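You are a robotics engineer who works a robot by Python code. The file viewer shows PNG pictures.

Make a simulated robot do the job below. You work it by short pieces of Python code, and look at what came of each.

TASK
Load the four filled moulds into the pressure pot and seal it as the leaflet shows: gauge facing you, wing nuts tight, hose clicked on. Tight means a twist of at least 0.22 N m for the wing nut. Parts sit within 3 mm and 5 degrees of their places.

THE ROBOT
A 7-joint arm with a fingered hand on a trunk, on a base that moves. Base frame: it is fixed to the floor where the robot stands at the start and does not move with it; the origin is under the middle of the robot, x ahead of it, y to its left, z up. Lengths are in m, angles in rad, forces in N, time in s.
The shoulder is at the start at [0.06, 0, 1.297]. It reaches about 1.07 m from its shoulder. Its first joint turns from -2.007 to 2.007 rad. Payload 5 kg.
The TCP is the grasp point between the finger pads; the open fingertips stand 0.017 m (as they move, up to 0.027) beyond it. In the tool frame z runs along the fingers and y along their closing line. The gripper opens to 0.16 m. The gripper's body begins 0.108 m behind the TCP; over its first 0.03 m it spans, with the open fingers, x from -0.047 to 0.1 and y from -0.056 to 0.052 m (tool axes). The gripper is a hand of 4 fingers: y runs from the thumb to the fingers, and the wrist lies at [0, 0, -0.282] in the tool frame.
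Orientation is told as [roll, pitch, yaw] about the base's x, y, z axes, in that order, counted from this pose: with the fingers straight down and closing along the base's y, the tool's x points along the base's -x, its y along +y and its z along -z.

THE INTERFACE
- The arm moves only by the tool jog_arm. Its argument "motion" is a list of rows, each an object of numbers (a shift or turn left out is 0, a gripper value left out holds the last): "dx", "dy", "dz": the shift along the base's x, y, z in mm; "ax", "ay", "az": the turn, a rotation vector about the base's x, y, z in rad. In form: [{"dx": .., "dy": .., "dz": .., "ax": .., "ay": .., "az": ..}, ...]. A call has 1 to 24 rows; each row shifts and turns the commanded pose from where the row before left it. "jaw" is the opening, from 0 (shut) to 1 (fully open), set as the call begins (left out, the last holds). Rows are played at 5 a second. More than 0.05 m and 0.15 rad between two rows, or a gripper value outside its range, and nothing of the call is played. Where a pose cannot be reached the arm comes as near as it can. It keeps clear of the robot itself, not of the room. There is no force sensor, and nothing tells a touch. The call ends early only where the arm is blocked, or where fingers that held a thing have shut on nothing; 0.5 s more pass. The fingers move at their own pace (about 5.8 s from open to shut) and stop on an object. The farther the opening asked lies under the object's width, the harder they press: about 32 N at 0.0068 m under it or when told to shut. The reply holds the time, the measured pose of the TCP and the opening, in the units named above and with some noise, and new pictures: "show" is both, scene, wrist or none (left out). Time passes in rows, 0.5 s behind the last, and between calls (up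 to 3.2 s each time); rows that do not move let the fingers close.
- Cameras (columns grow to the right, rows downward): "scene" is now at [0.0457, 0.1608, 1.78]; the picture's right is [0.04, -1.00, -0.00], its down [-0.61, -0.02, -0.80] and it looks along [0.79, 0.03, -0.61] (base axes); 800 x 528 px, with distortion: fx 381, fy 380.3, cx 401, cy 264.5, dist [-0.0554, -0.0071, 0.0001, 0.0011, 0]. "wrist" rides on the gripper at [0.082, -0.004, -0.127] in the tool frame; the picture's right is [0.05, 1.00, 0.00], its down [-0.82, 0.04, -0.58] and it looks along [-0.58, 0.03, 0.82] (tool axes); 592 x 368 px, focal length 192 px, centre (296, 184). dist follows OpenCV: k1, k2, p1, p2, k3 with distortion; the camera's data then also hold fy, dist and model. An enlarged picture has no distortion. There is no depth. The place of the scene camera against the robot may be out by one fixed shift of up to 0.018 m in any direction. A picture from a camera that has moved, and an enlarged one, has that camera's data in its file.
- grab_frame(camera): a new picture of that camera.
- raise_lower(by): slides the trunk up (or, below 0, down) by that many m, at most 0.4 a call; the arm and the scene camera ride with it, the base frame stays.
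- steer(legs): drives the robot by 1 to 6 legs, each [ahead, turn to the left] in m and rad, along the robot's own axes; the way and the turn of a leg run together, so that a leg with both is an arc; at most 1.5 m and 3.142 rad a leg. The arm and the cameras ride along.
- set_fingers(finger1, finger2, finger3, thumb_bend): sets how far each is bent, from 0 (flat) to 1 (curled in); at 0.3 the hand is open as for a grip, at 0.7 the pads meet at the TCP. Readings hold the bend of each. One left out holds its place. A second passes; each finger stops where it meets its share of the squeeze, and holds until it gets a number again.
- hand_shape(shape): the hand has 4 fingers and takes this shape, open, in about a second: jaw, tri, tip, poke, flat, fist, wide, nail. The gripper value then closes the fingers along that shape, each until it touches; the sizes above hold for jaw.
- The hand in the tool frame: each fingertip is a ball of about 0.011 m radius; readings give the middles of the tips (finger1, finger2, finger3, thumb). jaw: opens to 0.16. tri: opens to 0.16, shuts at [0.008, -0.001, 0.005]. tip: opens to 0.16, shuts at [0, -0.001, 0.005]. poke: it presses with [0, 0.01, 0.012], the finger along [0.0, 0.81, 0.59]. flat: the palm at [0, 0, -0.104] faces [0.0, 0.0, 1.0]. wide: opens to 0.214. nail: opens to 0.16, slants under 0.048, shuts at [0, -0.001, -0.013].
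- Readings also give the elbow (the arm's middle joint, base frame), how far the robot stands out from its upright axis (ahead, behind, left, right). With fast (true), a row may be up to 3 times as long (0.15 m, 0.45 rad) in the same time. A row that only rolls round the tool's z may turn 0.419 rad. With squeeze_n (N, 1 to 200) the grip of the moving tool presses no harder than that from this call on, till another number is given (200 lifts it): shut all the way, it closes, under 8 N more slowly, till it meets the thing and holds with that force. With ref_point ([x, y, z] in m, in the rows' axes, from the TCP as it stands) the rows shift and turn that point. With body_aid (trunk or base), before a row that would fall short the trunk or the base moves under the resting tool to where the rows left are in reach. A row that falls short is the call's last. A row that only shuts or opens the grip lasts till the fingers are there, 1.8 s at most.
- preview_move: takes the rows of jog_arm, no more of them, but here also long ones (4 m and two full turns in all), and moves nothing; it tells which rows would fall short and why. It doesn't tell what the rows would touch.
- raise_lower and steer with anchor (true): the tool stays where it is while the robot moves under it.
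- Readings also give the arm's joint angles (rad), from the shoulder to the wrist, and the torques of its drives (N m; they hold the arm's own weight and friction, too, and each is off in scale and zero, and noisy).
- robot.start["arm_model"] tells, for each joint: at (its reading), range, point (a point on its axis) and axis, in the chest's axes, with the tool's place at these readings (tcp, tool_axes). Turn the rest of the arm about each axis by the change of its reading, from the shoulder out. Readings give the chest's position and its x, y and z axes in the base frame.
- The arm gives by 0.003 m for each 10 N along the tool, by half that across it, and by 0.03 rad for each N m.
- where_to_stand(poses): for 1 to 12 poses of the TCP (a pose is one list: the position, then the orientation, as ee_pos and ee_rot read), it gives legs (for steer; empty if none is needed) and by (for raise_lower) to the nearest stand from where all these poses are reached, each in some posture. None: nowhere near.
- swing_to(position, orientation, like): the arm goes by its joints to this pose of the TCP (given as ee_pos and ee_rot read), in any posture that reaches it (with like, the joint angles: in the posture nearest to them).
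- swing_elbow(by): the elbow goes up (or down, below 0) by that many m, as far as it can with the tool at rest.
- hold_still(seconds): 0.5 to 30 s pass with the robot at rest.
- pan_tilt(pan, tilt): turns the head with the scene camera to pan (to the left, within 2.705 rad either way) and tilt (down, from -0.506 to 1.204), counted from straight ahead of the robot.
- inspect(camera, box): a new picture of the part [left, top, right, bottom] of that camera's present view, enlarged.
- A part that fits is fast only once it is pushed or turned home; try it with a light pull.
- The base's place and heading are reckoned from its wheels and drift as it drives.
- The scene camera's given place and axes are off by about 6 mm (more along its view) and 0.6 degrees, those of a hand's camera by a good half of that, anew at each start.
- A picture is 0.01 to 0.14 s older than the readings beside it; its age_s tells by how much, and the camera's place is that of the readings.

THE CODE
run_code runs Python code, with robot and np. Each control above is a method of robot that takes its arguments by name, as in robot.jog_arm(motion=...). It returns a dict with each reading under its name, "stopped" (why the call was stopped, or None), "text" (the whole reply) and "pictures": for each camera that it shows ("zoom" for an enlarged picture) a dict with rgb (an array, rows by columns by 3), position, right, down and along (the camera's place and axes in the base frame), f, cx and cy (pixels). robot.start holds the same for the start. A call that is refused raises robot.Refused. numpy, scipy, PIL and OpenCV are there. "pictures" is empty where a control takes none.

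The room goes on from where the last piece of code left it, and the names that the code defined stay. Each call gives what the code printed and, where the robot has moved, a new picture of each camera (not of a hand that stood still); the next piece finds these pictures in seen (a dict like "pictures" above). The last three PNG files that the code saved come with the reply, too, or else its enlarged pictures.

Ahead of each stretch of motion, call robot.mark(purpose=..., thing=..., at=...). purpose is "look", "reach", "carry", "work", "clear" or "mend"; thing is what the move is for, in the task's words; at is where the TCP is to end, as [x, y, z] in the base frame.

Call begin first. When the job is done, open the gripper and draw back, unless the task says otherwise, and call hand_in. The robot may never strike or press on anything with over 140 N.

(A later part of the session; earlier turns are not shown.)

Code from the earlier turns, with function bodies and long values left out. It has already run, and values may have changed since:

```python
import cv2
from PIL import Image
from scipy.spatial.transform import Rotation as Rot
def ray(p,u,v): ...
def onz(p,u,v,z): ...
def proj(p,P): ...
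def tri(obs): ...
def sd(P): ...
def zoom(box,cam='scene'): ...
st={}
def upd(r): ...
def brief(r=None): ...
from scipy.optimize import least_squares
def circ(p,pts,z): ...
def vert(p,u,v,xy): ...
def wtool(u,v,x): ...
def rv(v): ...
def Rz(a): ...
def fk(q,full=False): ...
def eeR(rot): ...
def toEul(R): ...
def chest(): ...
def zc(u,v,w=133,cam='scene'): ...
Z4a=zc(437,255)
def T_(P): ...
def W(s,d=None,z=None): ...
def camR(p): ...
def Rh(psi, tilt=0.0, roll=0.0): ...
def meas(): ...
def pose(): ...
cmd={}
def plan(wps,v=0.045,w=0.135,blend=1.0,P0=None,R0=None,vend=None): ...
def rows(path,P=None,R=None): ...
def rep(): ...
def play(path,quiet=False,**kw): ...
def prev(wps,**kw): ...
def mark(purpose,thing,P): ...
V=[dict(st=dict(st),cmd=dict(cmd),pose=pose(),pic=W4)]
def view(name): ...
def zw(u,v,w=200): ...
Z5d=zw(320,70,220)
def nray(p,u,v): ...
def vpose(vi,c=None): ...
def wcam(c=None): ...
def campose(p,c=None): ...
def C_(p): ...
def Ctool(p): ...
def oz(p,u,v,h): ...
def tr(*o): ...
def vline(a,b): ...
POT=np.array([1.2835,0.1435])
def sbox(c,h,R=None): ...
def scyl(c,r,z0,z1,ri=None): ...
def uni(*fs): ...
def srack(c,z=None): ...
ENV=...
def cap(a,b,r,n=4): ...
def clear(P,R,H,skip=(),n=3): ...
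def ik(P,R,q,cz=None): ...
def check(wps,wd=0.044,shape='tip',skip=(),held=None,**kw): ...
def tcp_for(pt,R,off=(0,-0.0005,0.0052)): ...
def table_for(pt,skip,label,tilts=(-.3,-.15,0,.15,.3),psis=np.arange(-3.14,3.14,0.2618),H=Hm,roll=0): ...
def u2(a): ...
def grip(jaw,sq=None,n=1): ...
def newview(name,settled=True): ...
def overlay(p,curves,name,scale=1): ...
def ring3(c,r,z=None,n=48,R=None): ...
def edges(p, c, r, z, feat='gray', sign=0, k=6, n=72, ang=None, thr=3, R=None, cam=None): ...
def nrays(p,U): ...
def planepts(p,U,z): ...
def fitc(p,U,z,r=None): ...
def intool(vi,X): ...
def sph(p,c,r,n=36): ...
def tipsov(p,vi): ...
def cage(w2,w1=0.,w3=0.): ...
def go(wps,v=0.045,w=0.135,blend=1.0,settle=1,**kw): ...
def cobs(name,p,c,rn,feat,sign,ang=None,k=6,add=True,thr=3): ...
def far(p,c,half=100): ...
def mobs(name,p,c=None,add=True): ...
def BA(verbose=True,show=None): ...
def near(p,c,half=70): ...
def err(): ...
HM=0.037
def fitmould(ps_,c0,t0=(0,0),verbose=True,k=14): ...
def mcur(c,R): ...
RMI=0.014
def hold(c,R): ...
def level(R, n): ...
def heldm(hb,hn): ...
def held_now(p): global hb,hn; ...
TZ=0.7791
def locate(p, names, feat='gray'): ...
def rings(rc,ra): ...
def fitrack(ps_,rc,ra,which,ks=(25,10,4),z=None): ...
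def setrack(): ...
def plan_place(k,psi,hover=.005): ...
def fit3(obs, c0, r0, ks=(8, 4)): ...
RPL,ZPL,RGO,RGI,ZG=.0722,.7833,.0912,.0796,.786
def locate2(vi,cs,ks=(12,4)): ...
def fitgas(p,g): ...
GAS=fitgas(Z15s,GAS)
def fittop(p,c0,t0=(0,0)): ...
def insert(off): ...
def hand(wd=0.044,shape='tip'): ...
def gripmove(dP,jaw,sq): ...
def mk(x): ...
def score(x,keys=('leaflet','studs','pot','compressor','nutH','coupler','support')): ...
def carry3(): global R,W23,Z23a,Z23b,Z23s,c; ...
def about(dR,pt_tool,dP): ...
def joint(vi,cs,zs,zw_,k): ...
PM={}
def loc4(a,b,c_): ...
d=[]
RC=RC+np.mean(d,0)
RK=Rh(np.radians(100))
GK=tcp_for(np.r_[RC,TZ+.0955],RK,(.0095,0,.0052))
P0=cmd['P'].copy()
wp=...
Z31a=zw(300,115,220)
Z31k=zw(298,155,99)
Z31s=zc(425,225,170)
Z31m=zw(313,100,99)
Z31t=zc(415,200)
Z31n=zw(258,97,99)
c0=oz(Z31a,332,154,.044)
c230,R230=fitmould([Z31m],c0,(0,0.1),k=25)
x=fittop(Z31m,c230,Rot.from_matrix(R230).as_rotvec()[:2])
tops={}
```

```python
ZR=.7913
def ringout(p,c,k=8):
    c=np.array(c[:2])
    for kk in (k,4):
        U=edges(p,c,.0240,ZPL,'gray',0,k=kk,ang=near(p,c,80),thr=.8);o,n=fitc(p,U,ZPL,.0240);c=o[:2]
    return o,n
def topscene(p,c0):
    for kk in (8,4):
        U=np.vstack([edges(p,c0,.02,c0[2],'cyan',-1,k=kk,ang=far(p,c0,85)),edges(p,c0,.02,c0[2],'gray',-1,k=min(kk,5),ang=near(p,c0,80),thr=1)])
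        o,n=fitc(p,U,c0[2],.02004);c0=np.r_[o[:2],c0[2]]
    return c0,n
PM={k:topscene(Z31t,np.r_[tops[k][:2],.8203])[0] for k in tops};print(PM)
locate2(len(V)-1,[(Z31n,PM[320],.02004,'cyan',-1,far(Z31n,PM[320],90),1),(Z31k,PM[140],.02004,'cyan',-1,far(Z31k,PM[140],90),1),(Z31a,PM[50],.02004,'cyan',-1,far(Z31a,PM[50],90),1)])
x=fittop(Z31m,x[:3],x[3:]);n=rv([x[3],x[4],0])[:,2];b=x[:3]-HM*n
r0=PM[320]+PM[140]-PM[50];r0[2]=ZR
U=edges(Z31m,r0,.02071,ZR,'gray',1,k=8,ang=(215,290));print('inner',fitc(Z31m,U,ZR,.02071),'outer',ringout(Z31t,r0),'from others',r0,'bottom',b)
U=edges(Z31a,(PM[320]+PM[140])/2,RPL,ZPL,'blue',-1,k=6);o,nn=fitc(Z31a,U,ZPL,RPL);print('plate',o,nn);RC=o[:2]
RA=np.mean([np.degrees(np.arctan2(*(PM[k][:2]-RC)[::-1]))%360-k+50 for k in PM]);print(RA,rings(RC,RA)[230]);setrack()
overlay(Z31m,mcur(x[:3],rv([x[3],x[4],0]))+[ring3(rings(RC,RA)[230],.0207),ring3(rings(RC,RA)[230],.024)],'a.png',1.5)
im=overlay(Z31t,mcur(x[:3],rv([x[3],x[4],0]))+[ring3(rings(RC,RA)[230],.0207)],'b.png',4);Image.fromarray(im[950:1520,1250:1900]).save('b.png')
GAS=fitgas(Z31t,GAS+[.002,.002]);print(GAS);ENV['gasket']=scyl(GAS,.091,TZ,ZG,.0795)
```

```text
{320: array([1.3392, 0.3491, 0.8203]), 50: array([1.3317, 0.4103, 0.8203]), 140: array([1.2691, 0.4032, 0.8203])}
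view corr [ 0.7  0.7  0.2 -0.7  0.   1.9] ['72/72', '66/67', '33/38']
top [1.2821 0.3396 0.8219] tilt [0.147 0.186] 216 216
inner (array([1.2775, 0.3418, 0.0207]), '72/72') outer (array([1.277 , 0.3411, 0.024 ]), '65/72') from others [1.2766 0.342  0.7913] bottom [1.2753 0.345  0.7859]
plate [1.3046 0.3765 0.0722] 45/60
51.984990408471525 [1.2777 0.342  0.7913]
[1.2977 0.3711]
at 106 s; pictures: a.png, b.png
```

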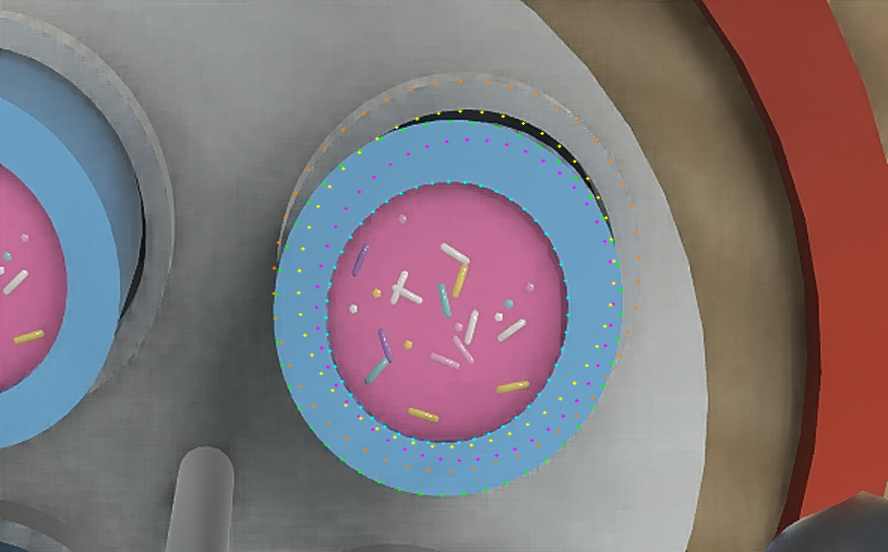

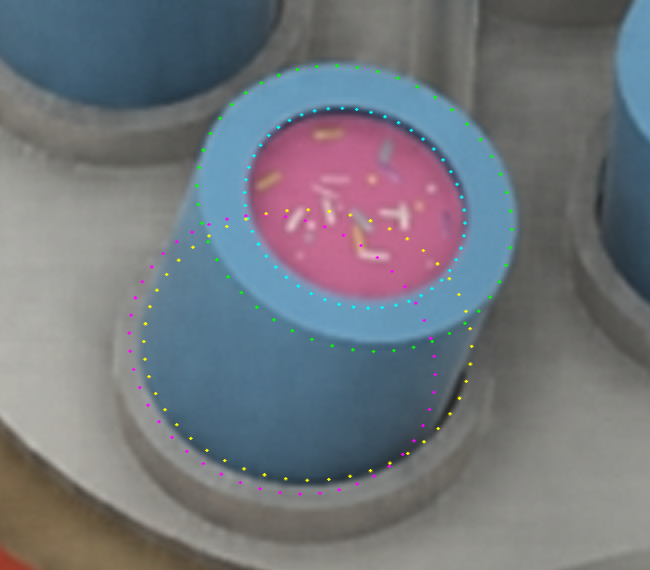

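```python
b2=b+[0,0,.0013];pd=np.array([.72,-.69,0]);m=-pd-n*(-pd@n);m/=np.linalg.norm(m)
t=(0.8035-b2[2]-.0302*m[2])/n[2];tipc=b2+t*n+.0302*m;print(t,tipc)
ENV['p230']=(lambda Rm,bb:(lambda P:scyl([0,0],.02,0,HM)((P-bb)@Rm)))(rv([x[3],x[4],0]),b2)
f3=np.array([-.03,.0438,.006]);Hj=hand(.066,'jaw')
for psi in (50,60,70):
    for tl in (-.1,-.2):
        Rp=Rh(np.radians(psi),tl);Pc=tipc-Rp@f3
        print(psi,tl,[clear(Pc+d,Rp,Hj,n=5) for d in (-pd*.005,pd*.0035)])
```

```text
0.009515658179572036 [1.256  0.364  0.8035]
50 -0.1 [[(1, 'rack', 'f3'), (4, 'p230', 'f3'), (5, 'p140', 'f3'), (9, 'gasket', 'th'), (13, 'table', 'f3')], [(-4, 'p230', 'f3'), (1, 'rack', 'f3'), (5, 'p140', 'f3'), (9, 'gasket', 'th'), (13, 'table', 'f3')]]
50 -0.2 [[(1, 'rack', 'f3'), (3, 'p140', 'f3'), (4, 'p230', 'f3'), (12, 'gasket', 'th'), (13, 'table', 'f3')], [(-4, 'p230', 'f3'), (1, 'rack', 'f3'), (3, 'p140', 'f3'), (12, 'gasket', 'th'), (13, 'table', 'f3')]]
60 -0.1 [[(1, 'rack', 'f3'), (4, 'p230', 'f3'), (7, 'p140', 'f3'), (10, 'gasket', 'th'), (13, 'table', 'f3')], [(-4, 'p230', 'f3'), (1, 'rack', 'f3'), (8, 'p140', 'f3'), (9, 'gasket', 'th'), (13, 'table', 'f3')]]
60 -0.2 [[(1, 'rack', 'f3'), (4, 'p230', 'f3'), (6, 'p140', 'f3'), (13, 'gasket', 'th'), (13, 'table', 'f3')], [(-4, 'p230', 'f3'), (1, 'rack', 'f3'), (6, 'p140', 'f3'), (12, 'gasket', 'th'), (13, 'table', 'f3')]]
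70 -0.1 [[(1, 'rack', 'f3'), (4, 'p230', 'f3'), (9, 'p140', 'f3'), (9, 'p320', 'th'), (12, 'gasket', 'th')], [(-4, 'p230', 'f3'), (1, 'rack', 'f3'), (10, 'gasket', 'th'), (10, 'p140', 'f3'), (13, 'table', 'f3')]]
70 -0.2 [[(1, 'rack', 'f3'), (4, 'p230', 'f3'), (7, 'p320', 'th'), (8, 'p140', 'f3'), (13, 'table', 'f3')], [(-4, 'p230', 'f3'), (1, 'rack', 'f3'), (9, 'p140', 'f3'), (13, 'gasket', 'th'), (13, 'p320', 'th')]]
at 106 s; pictures: none, as the robot has not moved
```

```python
t=(0.8055-b2[2]-.0302*m[2])/n[2];tipc=b2+t*n+.0302*m
Rp=Rh(np.radians(62),-.12);Pc=tipc-Rp@f3;E=np.array([-.0008,-.0005,-.0015]);Ps=Pc-pd*.005-E
wp=[(Ps+[0.0,0.01,.09],Rh(np.radians(66),-.12)),(Ps+[0,0,.04],Rp,.025),(Ps,Rp,.012)]
check(wp,.066,'jaw',v=.027)
mark('mend','filled mould',Pc+pd*.0035)
go(wp,v=.027)
W32=newview('v32');Z32a=zw(310,215,200);Z32s=zc(410,200)
```

```text
12 rows; clearance [(4, 'p230', 'f3', 11), (5, 'rack', 'f3', 11), (7, 'p140', 'f3', 11), (14, 'gasket', 'th', 11), (17, 'table', 'f3', 11), (21, 'p320', 'th', 9)]
   q end [ 0.26  1.17  0.24  1.47 -0.51  0.76 -1.21  0.  ] min [ 0.26  1.01  0.24  1.47 -0.59  0.76 -1.8   0.  ] max [ 0.27  1.17  0.28  1.52 -0.5   0.88 -1.21  0.  ]
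12 rows: every row is in reach
t 109.1 stop None | cmd [1.2786 0.3215 0.8165] fk-cmd [-0.2 -1.4 -1.4] ee-cmd [ 0.2 -0.8 -1.3] rot err [-0.004  0.     0.006] w 0.0661
   q [0.204, 1.164, 0.164, 1.471, -0.386, 0.744, -1.292] tau [-1.77, -27.66, 0.2, -7.86, -0.01, 0.16, 0.2] chest z 1.2973 elbow [1.299 0.118 1.415]
cam-derived minus cmd [ 0.4 -1.1 -1.5] [-0.0034  0.0005  0.0068] readings minus cmd [ 0.  -1.1 -1.4] [-0.0042  0.0004  0.0058]
at 109 s; pictures: scene, wrist, 244_zoom.png, 245_zoom.png
```

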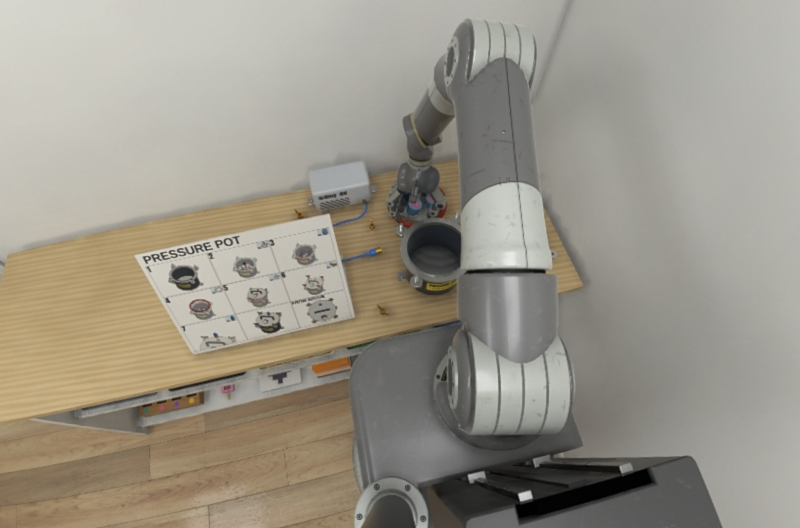

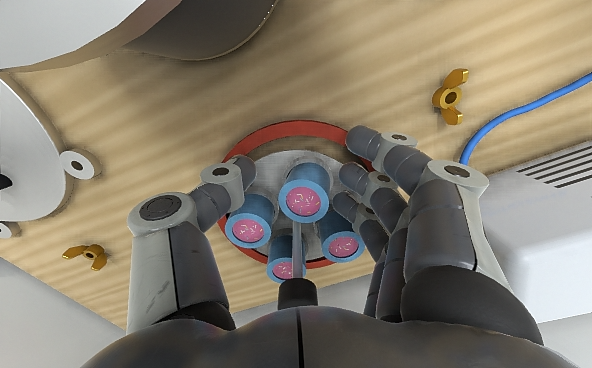

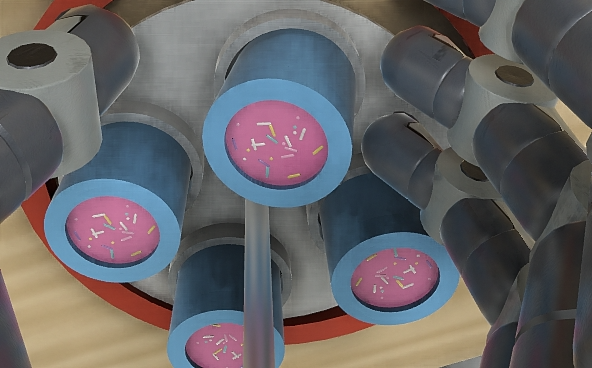

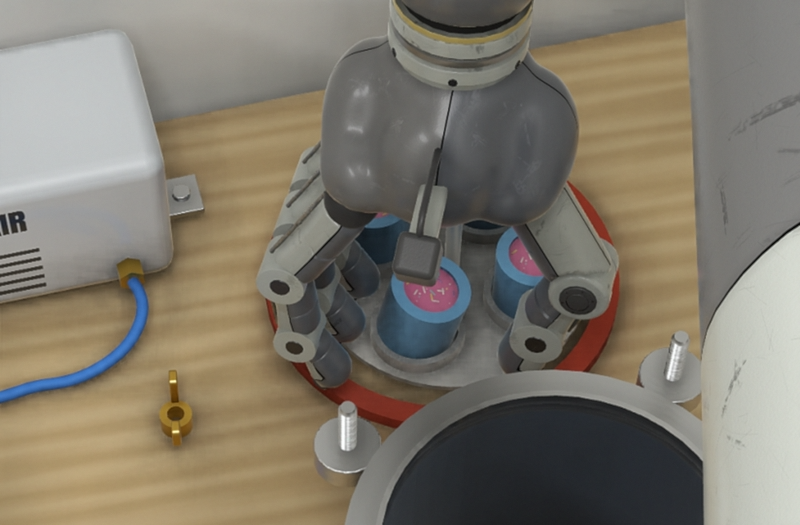

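```python
Z32m=zw(305,190,99);x=fittop(Z32m,x[:3],x[3:]);n=rv([x[3],x[4],0])[:,2];P,Rt=vpose(len(V)-1)
def gaps(dP):
    o=[]
    for tp in st['fingertips'][:3]:
        v=P+dP+Rt@np.array(tp)-x[:3];o.append(round((np.linalg.norm(v-n*(v@n))-.0302)*1000,1))
    return o
g=gaps(0*pd);print(g,gaps(pd*.008),(P+Rt@np.array(st['fingertips'][2])))
push=g[2]/1000+.0035;P0=cmd['P'].copy()
go([(P0+pd*(push-.004),None,.003),(P0+pd*push,None,.002),(P0+pd*(push+1e-4),None,1e-4),(P0+pd*(push-.008),None,.004)],blend=0.3,settle=1)
W33=newview('v33');Z33m=zw(305,190,99);Z33s=zc(410,200);x2=fittop(Z33m,x[:3]-[.003,-.002,0],x[3:]*.5)
```

```text
top [1.2829 0.3388 0.823 ] tilt [0.094 0.171] 192 192
[np.float64(30.9), np.float64(9.5), np.float64(5.9)] [np.float64(28.6), np.float64(4.4), np.float64(-1.9)] [1.2535 0.3661 0.8053]
t 111.0 stop None | cmd [1.2796 0.3205 0.8165] fk-cmd [ 1.1 -1.2 -0.5] ee-cmd [-0.2 -1.1 -0.6] rot err [-0.003 -0.     0.005] w 0.0665
   q [0.208, 1.161, 0.164, 1.475, -0.387, 0.742, -1.293] tau [-1.77, -26.87, -0.13, -8.07, -0.07, 0.17, 0.2] chest z 1.2973 elbow [1.303 0.119 1.416]
cam-derived minus cmd [ 1.1 -0.1 -0.8] [-0.0011 -0.0005  0.008 ] readings minus cmd [ 0.4 -1.1 -0.6] [-0.0033 -0.0001  0.0055]
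top [1.2772 0.3412 0.8204] tilt [0.001 0.001] 216 216
at 111 s; pictures: scene, wrist, 247_zoom.png, 250_zoom.png, 251_zoom.png
```

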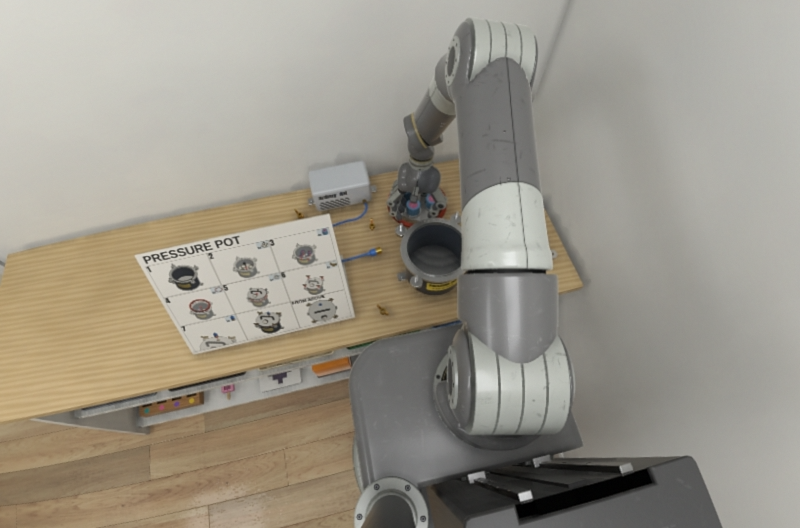

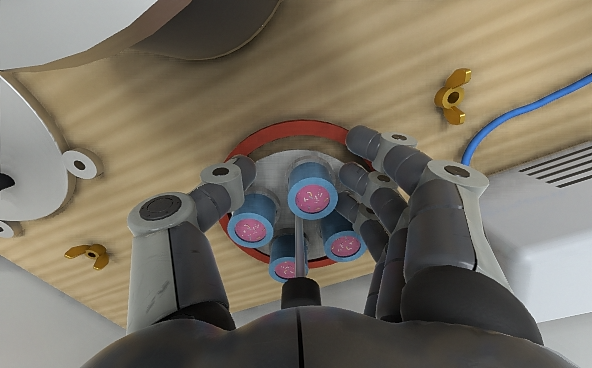

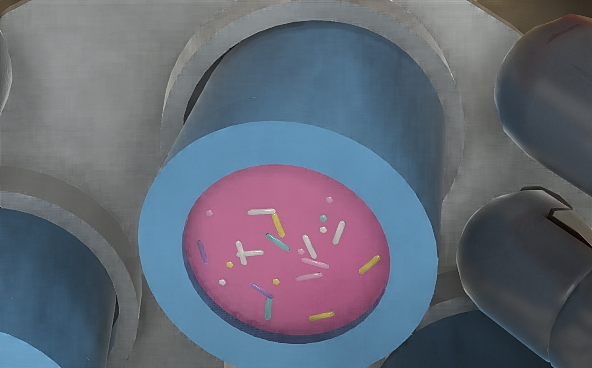

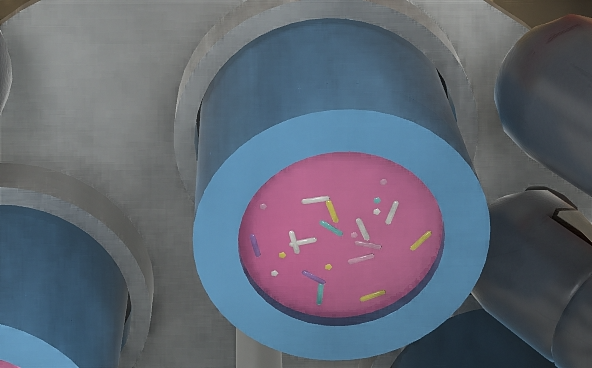

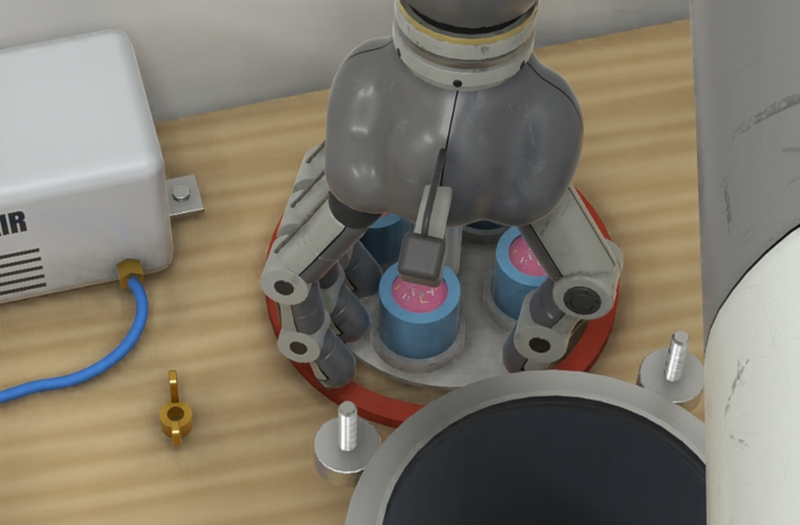

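```python
setrack();RK=Rh(np.radians(66));GK=tcp_for(np.r_[RC,TZ+.0955],RK,(.0095,0,.0052))-np.array([0,-.0005,-.0012]);P0=cmd['P'].copy()
wp=[(P0+[0,0,.03],None,.012),(P0+[0.003,0.008,.06],None,.02),(GK,RK,.018)]
check(wp,.066,'jaw')
mark('reach','rack with the four moulds',GK)
go(wp)
W34=newview('v34');Z34k=zw(298,165,99);Z34a=zw(298,115,220);Z34s=zc(418,195)
def fitknob(p,c0):
    z=c0[2];c=np.array(c0[:2])
    for kk in (25,8,4): o,n=fitc(p,edges(p,c,.0125,z,'gray',1,k=kk,ang=far(p,c,88),thr=2),z);c=o[:2]
    return o,n
print(fitknob(Z34k,np.r_[RC,.8803]),fitknob(Z31k,np.r_[RC,.8803]),fitknob(Z31t,np.r_[RC,.8803]))
```

```text
10 rows; clearance [(3, 'p230', 'f3', 0), (7, 'p140', 'f3', 0), (8, 'rack', 'f3', 0), (17, 'gasket', 'th', 0), (20, 'table', 'f3', 0), (21, 'p320', 'th', 0)]
   q end [ 0.21  1.08  0.16  1.4  -0.44  0.79 -1.36  0.  ] min [ 0.21  1.05  0.16  1.4  -0.44  0.74 -1.36  0.  ] max [ 0.21  1.15  0.17  1.51 -0.38  0.82 -1.29  0.  ]
10 rows: every row is in reach
t 113.7 stop None | cmd [1.3085 0.3857 0.881 ] fk-cmd [-0.1  0.2 -1.4] ee-cmd [ 0.3  0.6 -0.9] rot err [ 0.    -0.     0.003] w 0.0665
   q [0.209, 1.086, 0.162, 1.395, -0.436, 0.789, -1.356] tau [-1.43, -28.82, -0.39, -10.06, -0.09, -0.14, 0.22] chest z 1.2973 elbow [1.3   0.109 1.442]
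cam-derived minus cmd [ 0.1  1.2 -3. ] [-0.0014  0.0005  0.0033] readings minus cmd [ 0.1  0.4 -1.2] [ 0.0005 -0.      0.003 ]
(array([1.305 , 0.3757, 0.0128]), '72/72') (array([1.3045, 0.3761, 0.0129]), '72/72') (array([1.3045, 0.3763, 0.0126]), '72/72')
at 114 s; pictures: scene, wrist, 256_zoom.png, 257_zoom.png, 258_zoom.png
```

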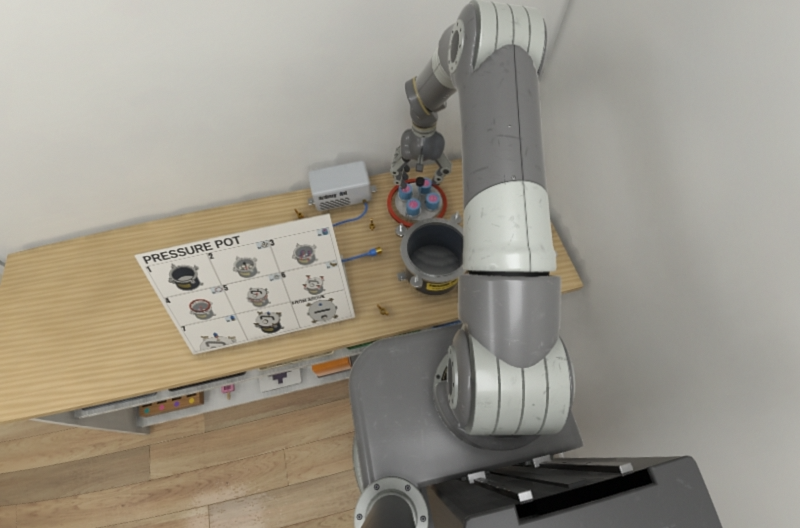

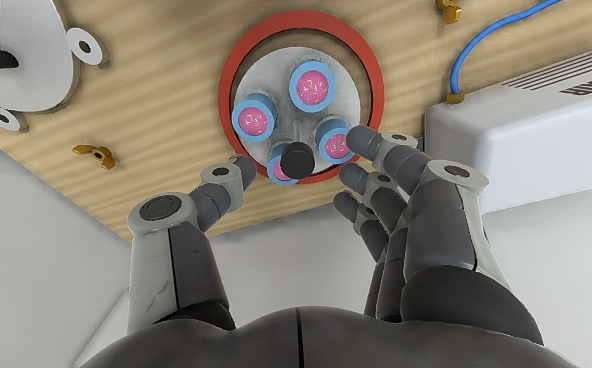

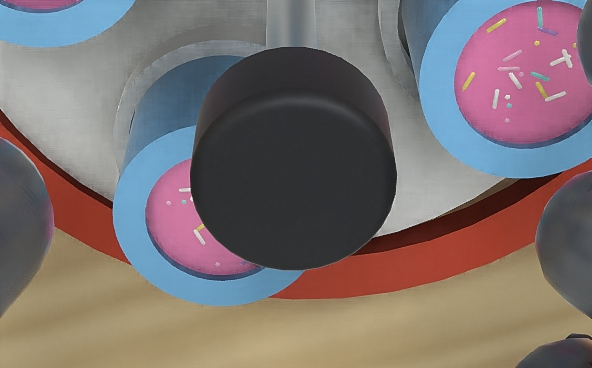

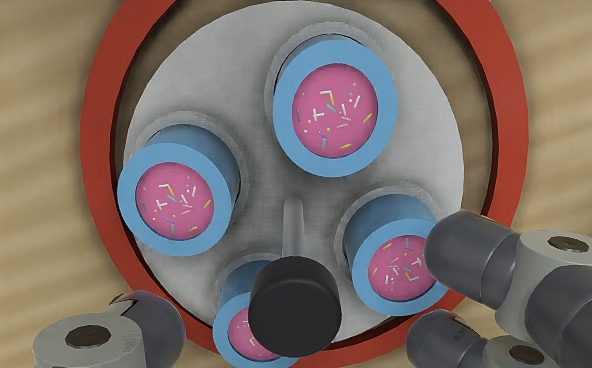

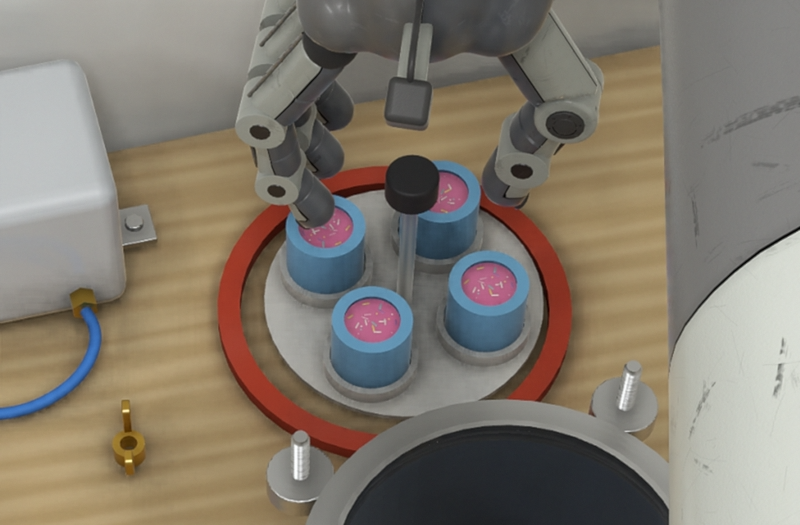

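```python
PM={k:topscene(Z34s,rings(RC,RA)[k]+[0,0,.029])[0] for k in (50,140,230,320)};print(PM)
locate2(len(V)-1,[(Z34a,PM[k],.02004,'cyan',-1,far(Z34a,PM[k],90),1) for k in (230,320,140)])
o,_=fitknob(Z34k,np.r_[RC,.8803]);print(o,'knob top in tool',intool(len(V)-1,np.r_[o[:2],.8803]))
U=edges(Z34k,o,.0128,.8673,'gray',1,k=14,ang=near(Z34k,o,70));s=least_squares(lambda z:np.linalg.norm(planepts(Z34k,U,z[0])-o[:2],axis=1)-.0128,[.867],x_scale=.001,loss='cauchy',f_scale=.0002);print('knob underside',s.x)
Z34p=zc(437,255)
rim=fit3([(Z4a,'gray',1,None),(Z5d,'gray',1,None),(Z31s,'gray',1,None)],np.r_[POT,.898],.076,ks=(8,4))
fl=fit3([(Z4a,'blue',-1,far(Z4a,POT,85)),(Z5d,'blue',-1,None)],np.r_[rim[:2],.893],.0915,ks=(10,4))
for p in (Z4a,Z5d):
    U=edges(p,rim[:2],rim[3],TZ+.003,'gray',0,k=10,ang=far(p,POT,60),thr=.5);s=least_squares(lambda z:np.linalg.norm(planepts(p,U,z[0])-rim[:2],axis=1)-rim[3],[TZ],x_scale=.001,loss='cauchy',f_scale=.0003);print('floor',s.x)
overlay(Z4a,[ring3(rim,rim[3],n=90),ring3(fl,fl[3],n=90),ring3(rim,rim[3],TZ+.003,n=90),ring3(rim,.079,TZ+.003,n=90)],'a.png',1.5);overlay(Z5d,[ring3(rim,rim[3],n=90),ring3(fl,fl[3],n=90),ring3(rim,rim[3],TZ+.003,n=90),ring3(rim,.079,TZ+.003,n=90)],'b.png',2);
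```

```text
{50: array([1.3318, 0.4105, 0.8203]), 140: array([1.2692, 0.4034, 0.8203]), 230: array([1.2773, 0.3419, 0.8203]), 320: array([1.3393, 0.3492, 0.8203])}
view corr [-0.2  0.8 -0.5  0.6  0.6 -0.6] ['72/72', '64/72', '51/53']
[1.3045 0.3763 0.0128] knob top in tool [ 0.0115 -0.001  -0.0016]
knob underside [0.8674]
circle [1.2834 0.1428 0.9011 0.0759] 178 187
circle [1.2833 0.143  0.8975 0.092 ] 96 102
floor [0.7836]
floor [0.7839]
at 114 s; pictures: a.png, b.png
```

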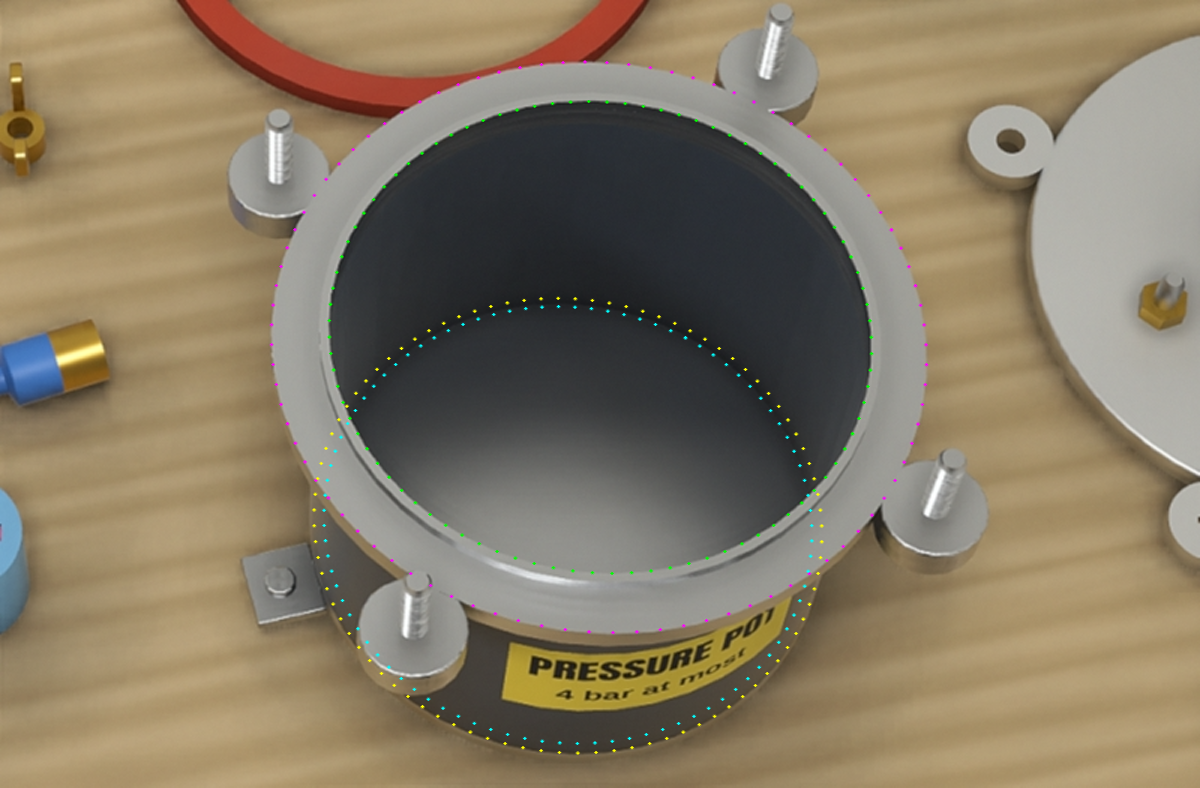

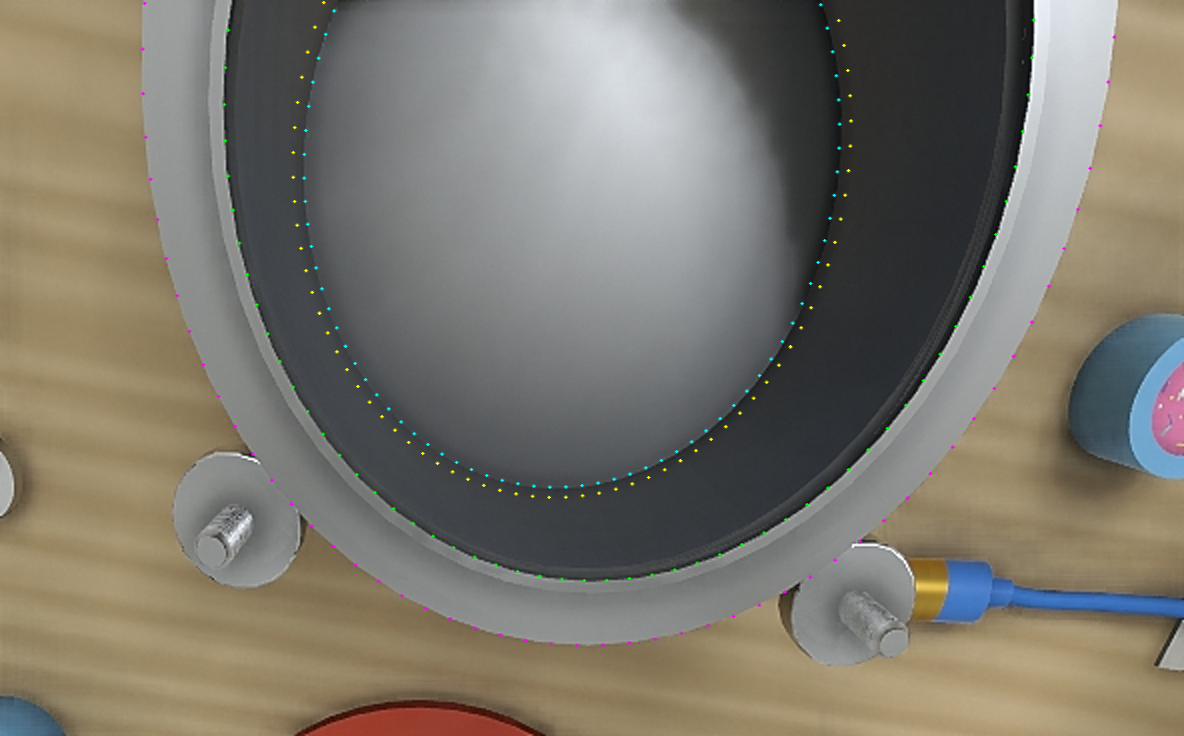

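```python
POT=rim[:2].copy()
play([(cmd['P']+cmd['R']@np.array([.003,-.0005,.001]),cmd['R'])],jaw=0.25,squeeze_n=14,quiet=True)
r=grip(0,14)
W35=newview('v35');Z35k=zw(298,160,99);Z35a=zw(298,115,220);Z35s=zc(418,195)
o,_=fitknob(Z35k,np.r_[RC,.8803]);print(o,'knob top in tool',intool(len(V)-1,np.r_[o[:2],.8803]))
```

```text
t 117.1 w 0.0119 None tips [[0.0302, 0.0054, 0.0045], [-0.0005, 0.0195, 0.0071], [-0.0299, 0.0078, 0.0048], [0.0, -0.0209, 0.004]] [0.72, 0.65, 0.71, 0.65]
cam-derived minus cmd [-0.5 -0.4 -1.9] [ 0.0018 -0.0004  0.004 ] readings minus cmd [-0.  -0.6 -2. ] [0.0002 0.0001 0.0017]
[1.3042 0.376  0.0127] knob top in tool [ 0.007   0.0005 -0.0023]
at 117 s; pictures: scene, wrist, 264_zoom.png, 265_zoom.png, 266_zoom.png
```

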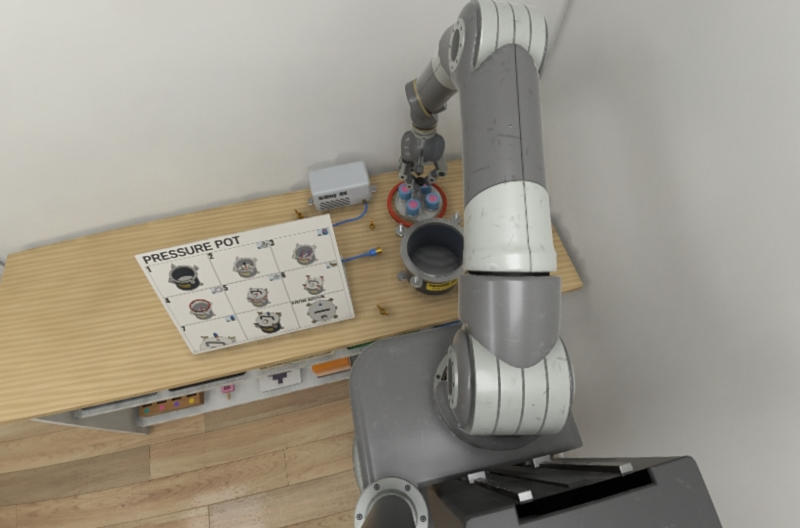

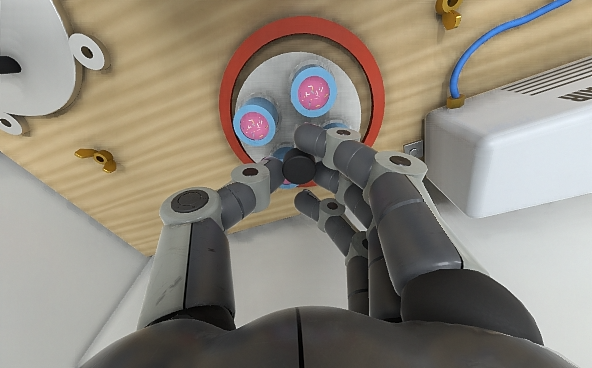

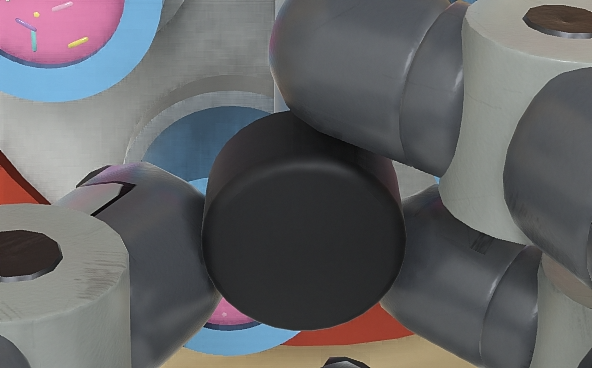

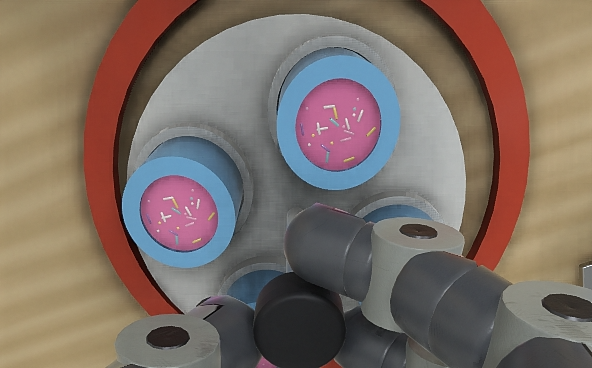

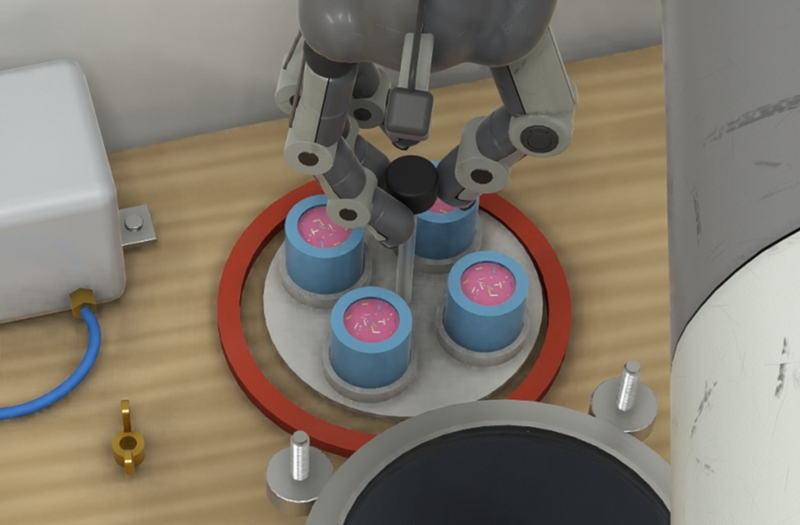

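```python
def fitbody(cs,P,R,ks=(12,6,3),verbose=True,prior=None):
    # cs: (pic, centre in body, r, feat, sign, 'far'/'near'/None, half, weight); level circles in the body frame
    P=np.array(P,float)
    for kk in ks:
        D=[]
        for p,cb_,r,f,sg,side,half,w in cs:
            c=P+R@cb_;ang=None if side is None else (far if side=='far' else near)(p,c,half) if isinstance(side,str) else side
            n=R[:,2];Rl=rv([-n[1],n[0],0]);U=edges(p,c,r,c[2],f,sg,k=kk,ang=ang,R=Rl,n=60);a,Rc=campose(p);D.append((a,nrays(p,U)@Rc.T,np.array(cb_),r,w))
        def f(x,split=False):
            Rx=rv(x[3:])@R;n=Rx[:,2];o=[]
            for a,d,cb_,r,w in D:
                cc=P+x[:3]+Rx@cb_;o.append(w*(np.linalg.norm(a+d*(((cc-a)@n)/(d@n))[:,None]-cc,axis=1)-r))
            return o if split else np.concatenate(o+[x*(prior if prior is not None else np.r_[.02,.02,.02,.002,.002,.002])])
        x=np.zeros(6)
        for fs in (.0006,.00015): x=least_squares(f,x,loss='cauchy',f_scale=fs,x_scale=[.001]*3+[.01]*3).x
        o=f(x,True);P=P+x[:3];R=rv(x[3:])@R
    if verbose: print('pose',P,'rot',Rot.from_matrix(R).as_rotvec().round(3),'normal',R[:2,2].round(3),['%d/%d'%((np.abs(e)<.00025).sum(),len(e)) for e in o])
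    return P,R
RC0=np.array([1.3045,.3763,ZPL]);MB={k:Rz(np.radians(45-RA))@(PM[k]-RC0) for k in PM};KB=np.array([0,0,.8803-ZPL])
def rackcs(ws=(),ss=(),wk=None,mw=(230,320),ms=(140,230,320)):
    cs=[]
    for p in ws: cs+=[(p,MB[k],.02004,'cyan',-1,'far',100,1) for k in mw]+[(p,MB[k],RMI,'cyan',1,'near',80,1) for k in mw]
    for p in ss: cs+=[(p,MB[k],.02004,'cyan',-1,'far',85,.7) for k in ms]+[(p,MB[k],RMI,'cyan',1,'near',80,.7) for k in ms]
    if wk: cs.append((wk,KB,.0128,'gray',1,'far',85,1))
    return cs
Pr,Rr=fitbody(rackcs([Z35a],[],Z35k),RC0,Rz(np.radians(RA-45)))
def grab(P,R):
    Pt,Rt=vpose(len(V)-1);return Rt.T@(P-Pt),Rt.T@R
def carried(H_):
    Pt,Rt=vpose(len(V)-1);return Pt+Rt@H_[0],Rt@H_[1]
HR=grab(Pr,Rr);print(HR[0])
mark('carry','rack with the four moulds',np.r_[POT+[.003,.007],.883])
go([(cmd['P']+[-.001,-.001,.003],None,.003),(cmd['P']+[-.002,-.002,.013],None,.005)],blend=.5,settle=1)
W36=newview('v36');Z36k=zw(298,160,99);Z36a=zw(298,115,220);Z36s=zc(418,195);print(st['fingertips'])
Pr,Rr=fitbody(rackcs([Z36a],[],Z36k),*carried(HR));HR=grab(Pr,Rr);print(HR[0],HR[0]+HR[1]@KB)
```

```text
pose [1.3042 0.3755 0.7838] rot [-0.    -0.002  0.122] normal [-0.002  0.   ] ['60/60', '58/60', '60/60', '60/60', '60/60']
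[0.0075 0.0003 0.0942]
t 118.5 stop None | cmd [1.3057 0.3807 0.893 ] fk-cmd [-0.2 -0.3 -1.6] ee-cmd [-0.4  0.2 -1.6] rot err [ 0.002 -0.001  0.003] w 0.0093
   q [0.209, 1.051, 0.164, 1.433, -0.435, 0.784, -1.349] tau [-1.85, -29.78, -0.37, -11.07, -0.23, 0.16, 0.18] chest z 1.2972 elbow [1.299 0.105 1.458]
cam-derived minus cmd [-1.5 -0.2 -1.1] [-0.0004 -0.0002  0.0027] readings minus cmd [-0.3 -0.1 -1.6] [ 0.0021 -0.0008  0.003 ]
[[0.0289, 0.0011, 0.0039], [-0.0003, 0.0222, 0.0068], [-0.0303, 0.0044, 0.0045], [-0.0001, -0.0188, 0.0029]]
pose [1.3038 0.3752 0.7963] rot [ 0.003 -0.049  0.119] normal [-0.049 -0.006] ['60/60', '57/60', '60/60', '60/60', '60/60']
[ 0.0056 -0.0011  0.0952] [ 0.0079  0.003  -0.0017]
at 118 s; pictures: scene, wrist, 270_zoom.png, 271_zoom.png, 272_zoom.png
```

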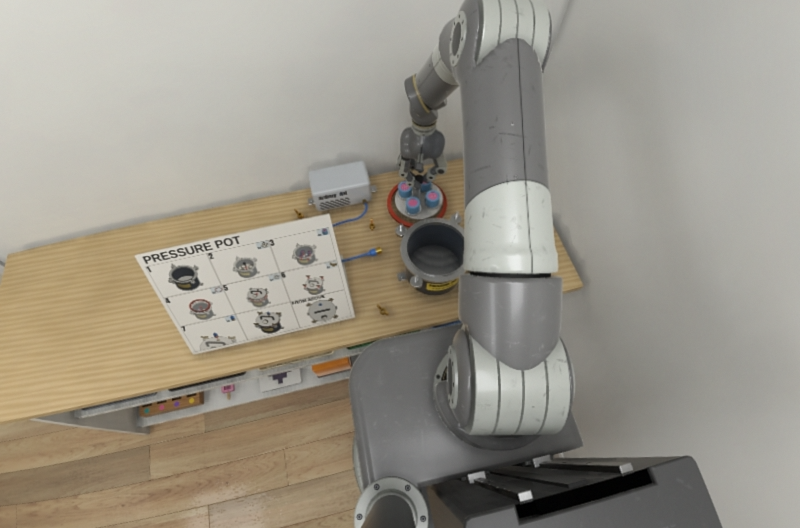

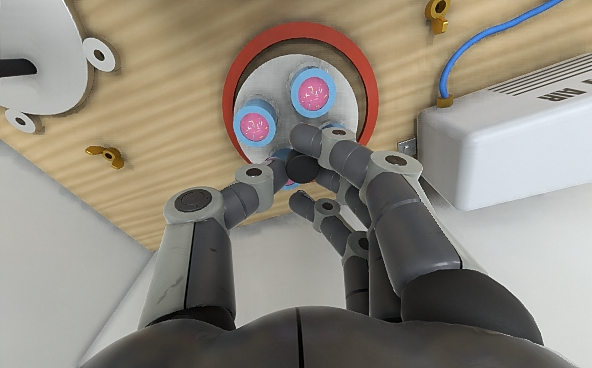

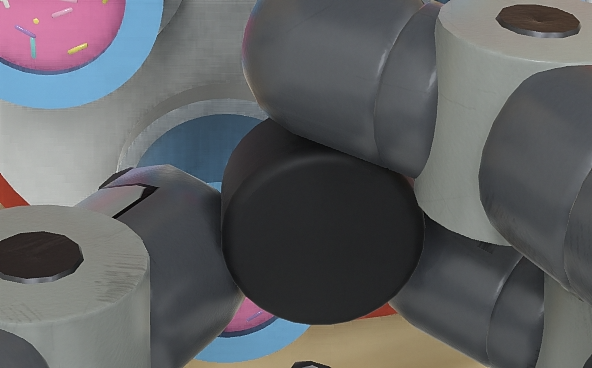

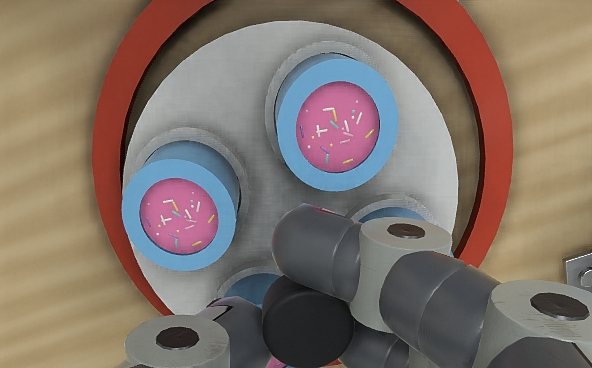

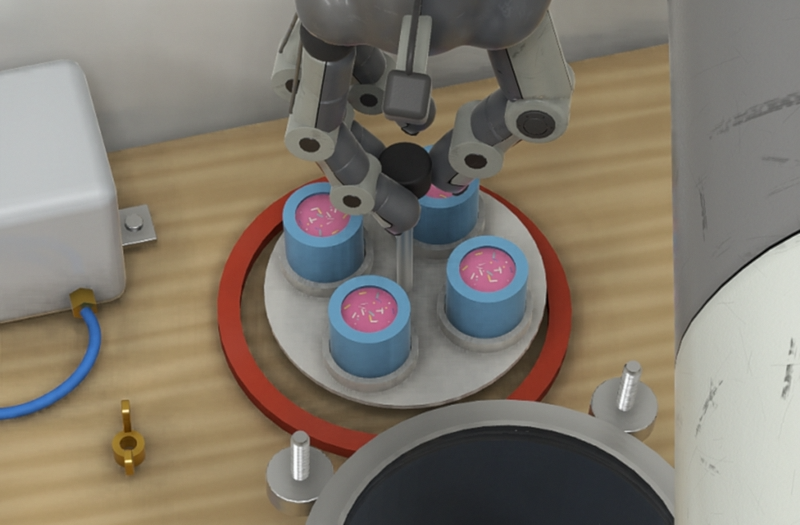

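```python
def pose_for(H_,P,R,e=None):
    # commanded hand pose that puts the carried body at P,R, allowing for the present tracking error
    Pt,Rt=vpose(len(V)-1);Rn=R@H_[1].T;Pn=np.array(P)-Rn@H_[0]
    return Pn-((Pt-cmd['P']) if e is None else e),(Rt@cmd['R'].T).T@Rn
go([pose_for(HR,Pr+[-.002,-.002,.008],Rz(.09))],v=.004,w=.015,blend=.5,settle=1)
W37=newview('v37');Z37k=zw(298,160,99);Z37a=zw(298,115,220);print(st['fingertips'])
Pr,Rr=fitbody(rackcs([Z37a],[],Z37k),*carried(HR));H2=grab(Pr,Rr);print(H2[0],H2[0]+H2[1]@KB,Rot.from_matrix(H2[1]@HR[1].T).as_rotvec());HR=H2
```

```text
t 120.1 stop None | cmd [1.3085 0.3791 0.9008] fk-cmd [-1.1 -1.2 -1.2] ee-cmd [-1.7  0.3 -1.3] rot err [-0.003 -0.003  0.001] w 0.0073
   q [0.255, 1.044, 0.197, 1.428, -0.408, 0.82, -1.386] tau [-2.01, -29.38, 0.57, -11.85, -0.14, 0.15, 0.16] chest z 1.2973 elbow [1.31  0.097 1.459]
cam-derived minus cmd [-2.3  1.  -2.4] [-0.0017 -0.0031  0.0048] readings minus cmd [-1.4 -0.5 -1.2] [-0.0028 -0.0033  0.0011]
[[0.0299, 0.0012, 0.0039], [0.0003, 0.0213, 0.0068], [-0.0304, 0.0029, 0.0044], [-0.0001, -0.0182, 0.003]]
pose [1.3004 0.3703 0.8028] rot [-0.018 -0.001  0.126] normal [-0.003  0.018] ['60/60', '59/60', '60/60', '60/60', '55/60']
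[ 0.0082 -0.0017  0.0967] [ 0.0093  0.003  -0.0002] [ 0.0067  0.0145 -0.0363]
at 120 s; pictures: scene, wrist, 276_zoom.png, 277_zoom.png
```

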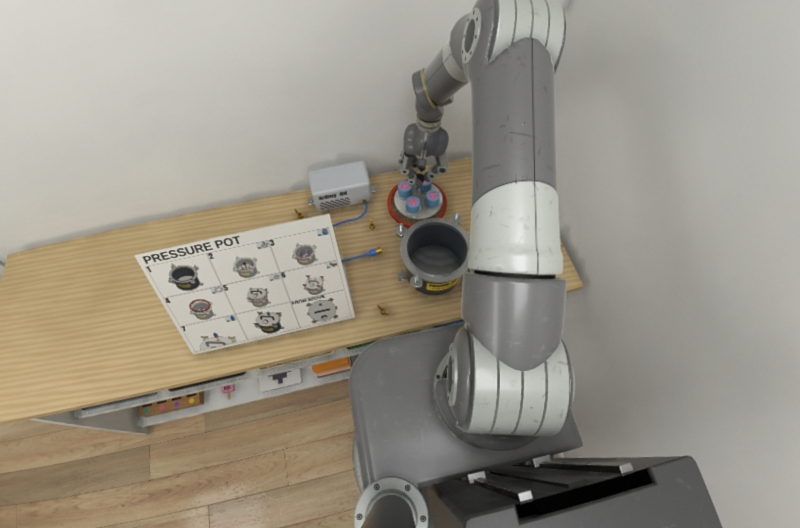

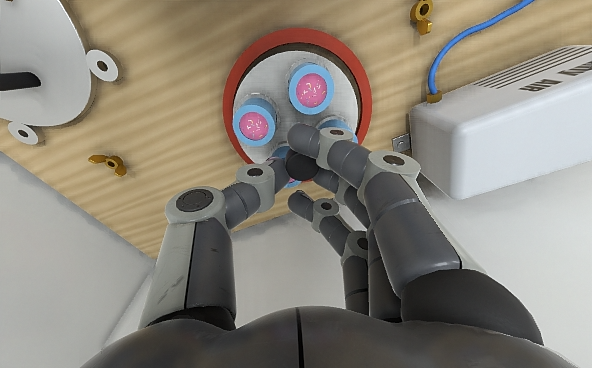

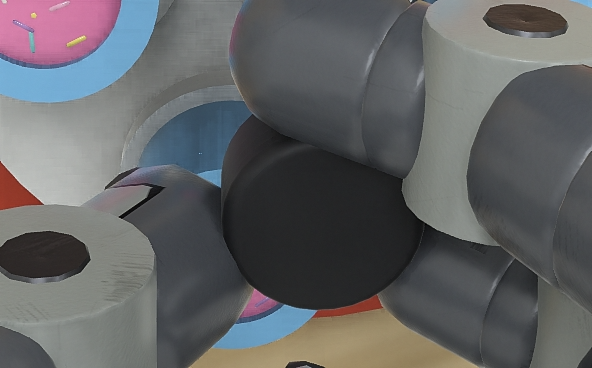

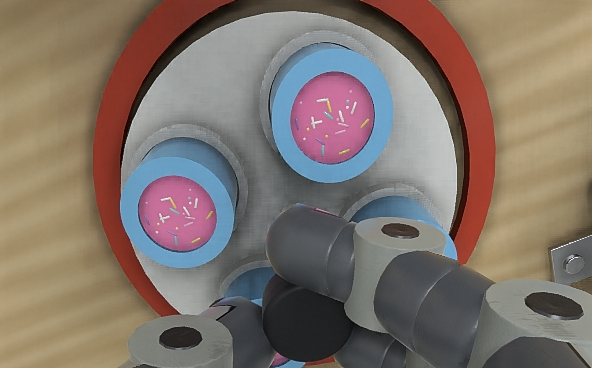

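```python
tg=pose_for(HR,np.r_[GAS+[.0005,0],ZPL+.0008],Rz(.11))
mark('mend','rack with the four moulds',tg[0])
go([(tg[0]+[0,0,.006],tg[1],.007),(tg[0],tg[1],.003)],blend=.4,settle=0)
W38=newview('v38');Z38k=zw(298,160,99);Z38a=zw(298,115,220);Z38s=zc(418,195);print(st['fingertips'])
Pr,Rr=fitbody(rackcs([Z38a],[],Z38k),*carried(HR));H2=grab(Pr,Rr);print(H2[0],H2[0]+H2[1]@KB,Rot.from_matrix(H2[1]@HR[1].T).as_rotvec());HR=H2
```

```text
t 121.4 stop None | cmd [1.3067 0.3781 0.8823] fk-cmd [-0.1 -1.1 -2.1] ee-cmd [-0.5 -0.4 -1.8] rot err [-0.002 -0.001  0.002] w 0.0073
   q [0.257, 1.07, 0.195, 1.44, -0.394, 0.752, -1.349] tau [-1.39, -29.9, 0.33, -10.21, -0.07, 0.02, 0.02] chest z 1.2973 elbow [1.314 0.105 1.448]
cam-derived minus cmd [-1.9 -0.2 -1.9] [-0.0007 -0.0012  0.0043] readings minus cmd [-0.3 -0.8 -1.9] [-0.0016 -0.0012  0.0017]
[[0.0301, -0.0008, 0.0041], [0.0003, 0.0213, 0.0068], [-0.0304, 0.0029, 0.0044], [-0.0001, -0.0182, 0.003]]
pose [1.299  0.3706 0.7838] rot [0.002 0.    0.111] normal [ 0.001 -0.002] ['60/60', '60/60', '60/60', '60/60', '54/60']
[ 0.0081 -0.0018  0.0966] [ 0.0094  0.0029 -0.0003] [ 0.0008 -0.0016 -0.0005]
at 121 s; pictures: scene, wrist, 281_zoom.png, 282_zoom.png, 283_zoom.png
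```

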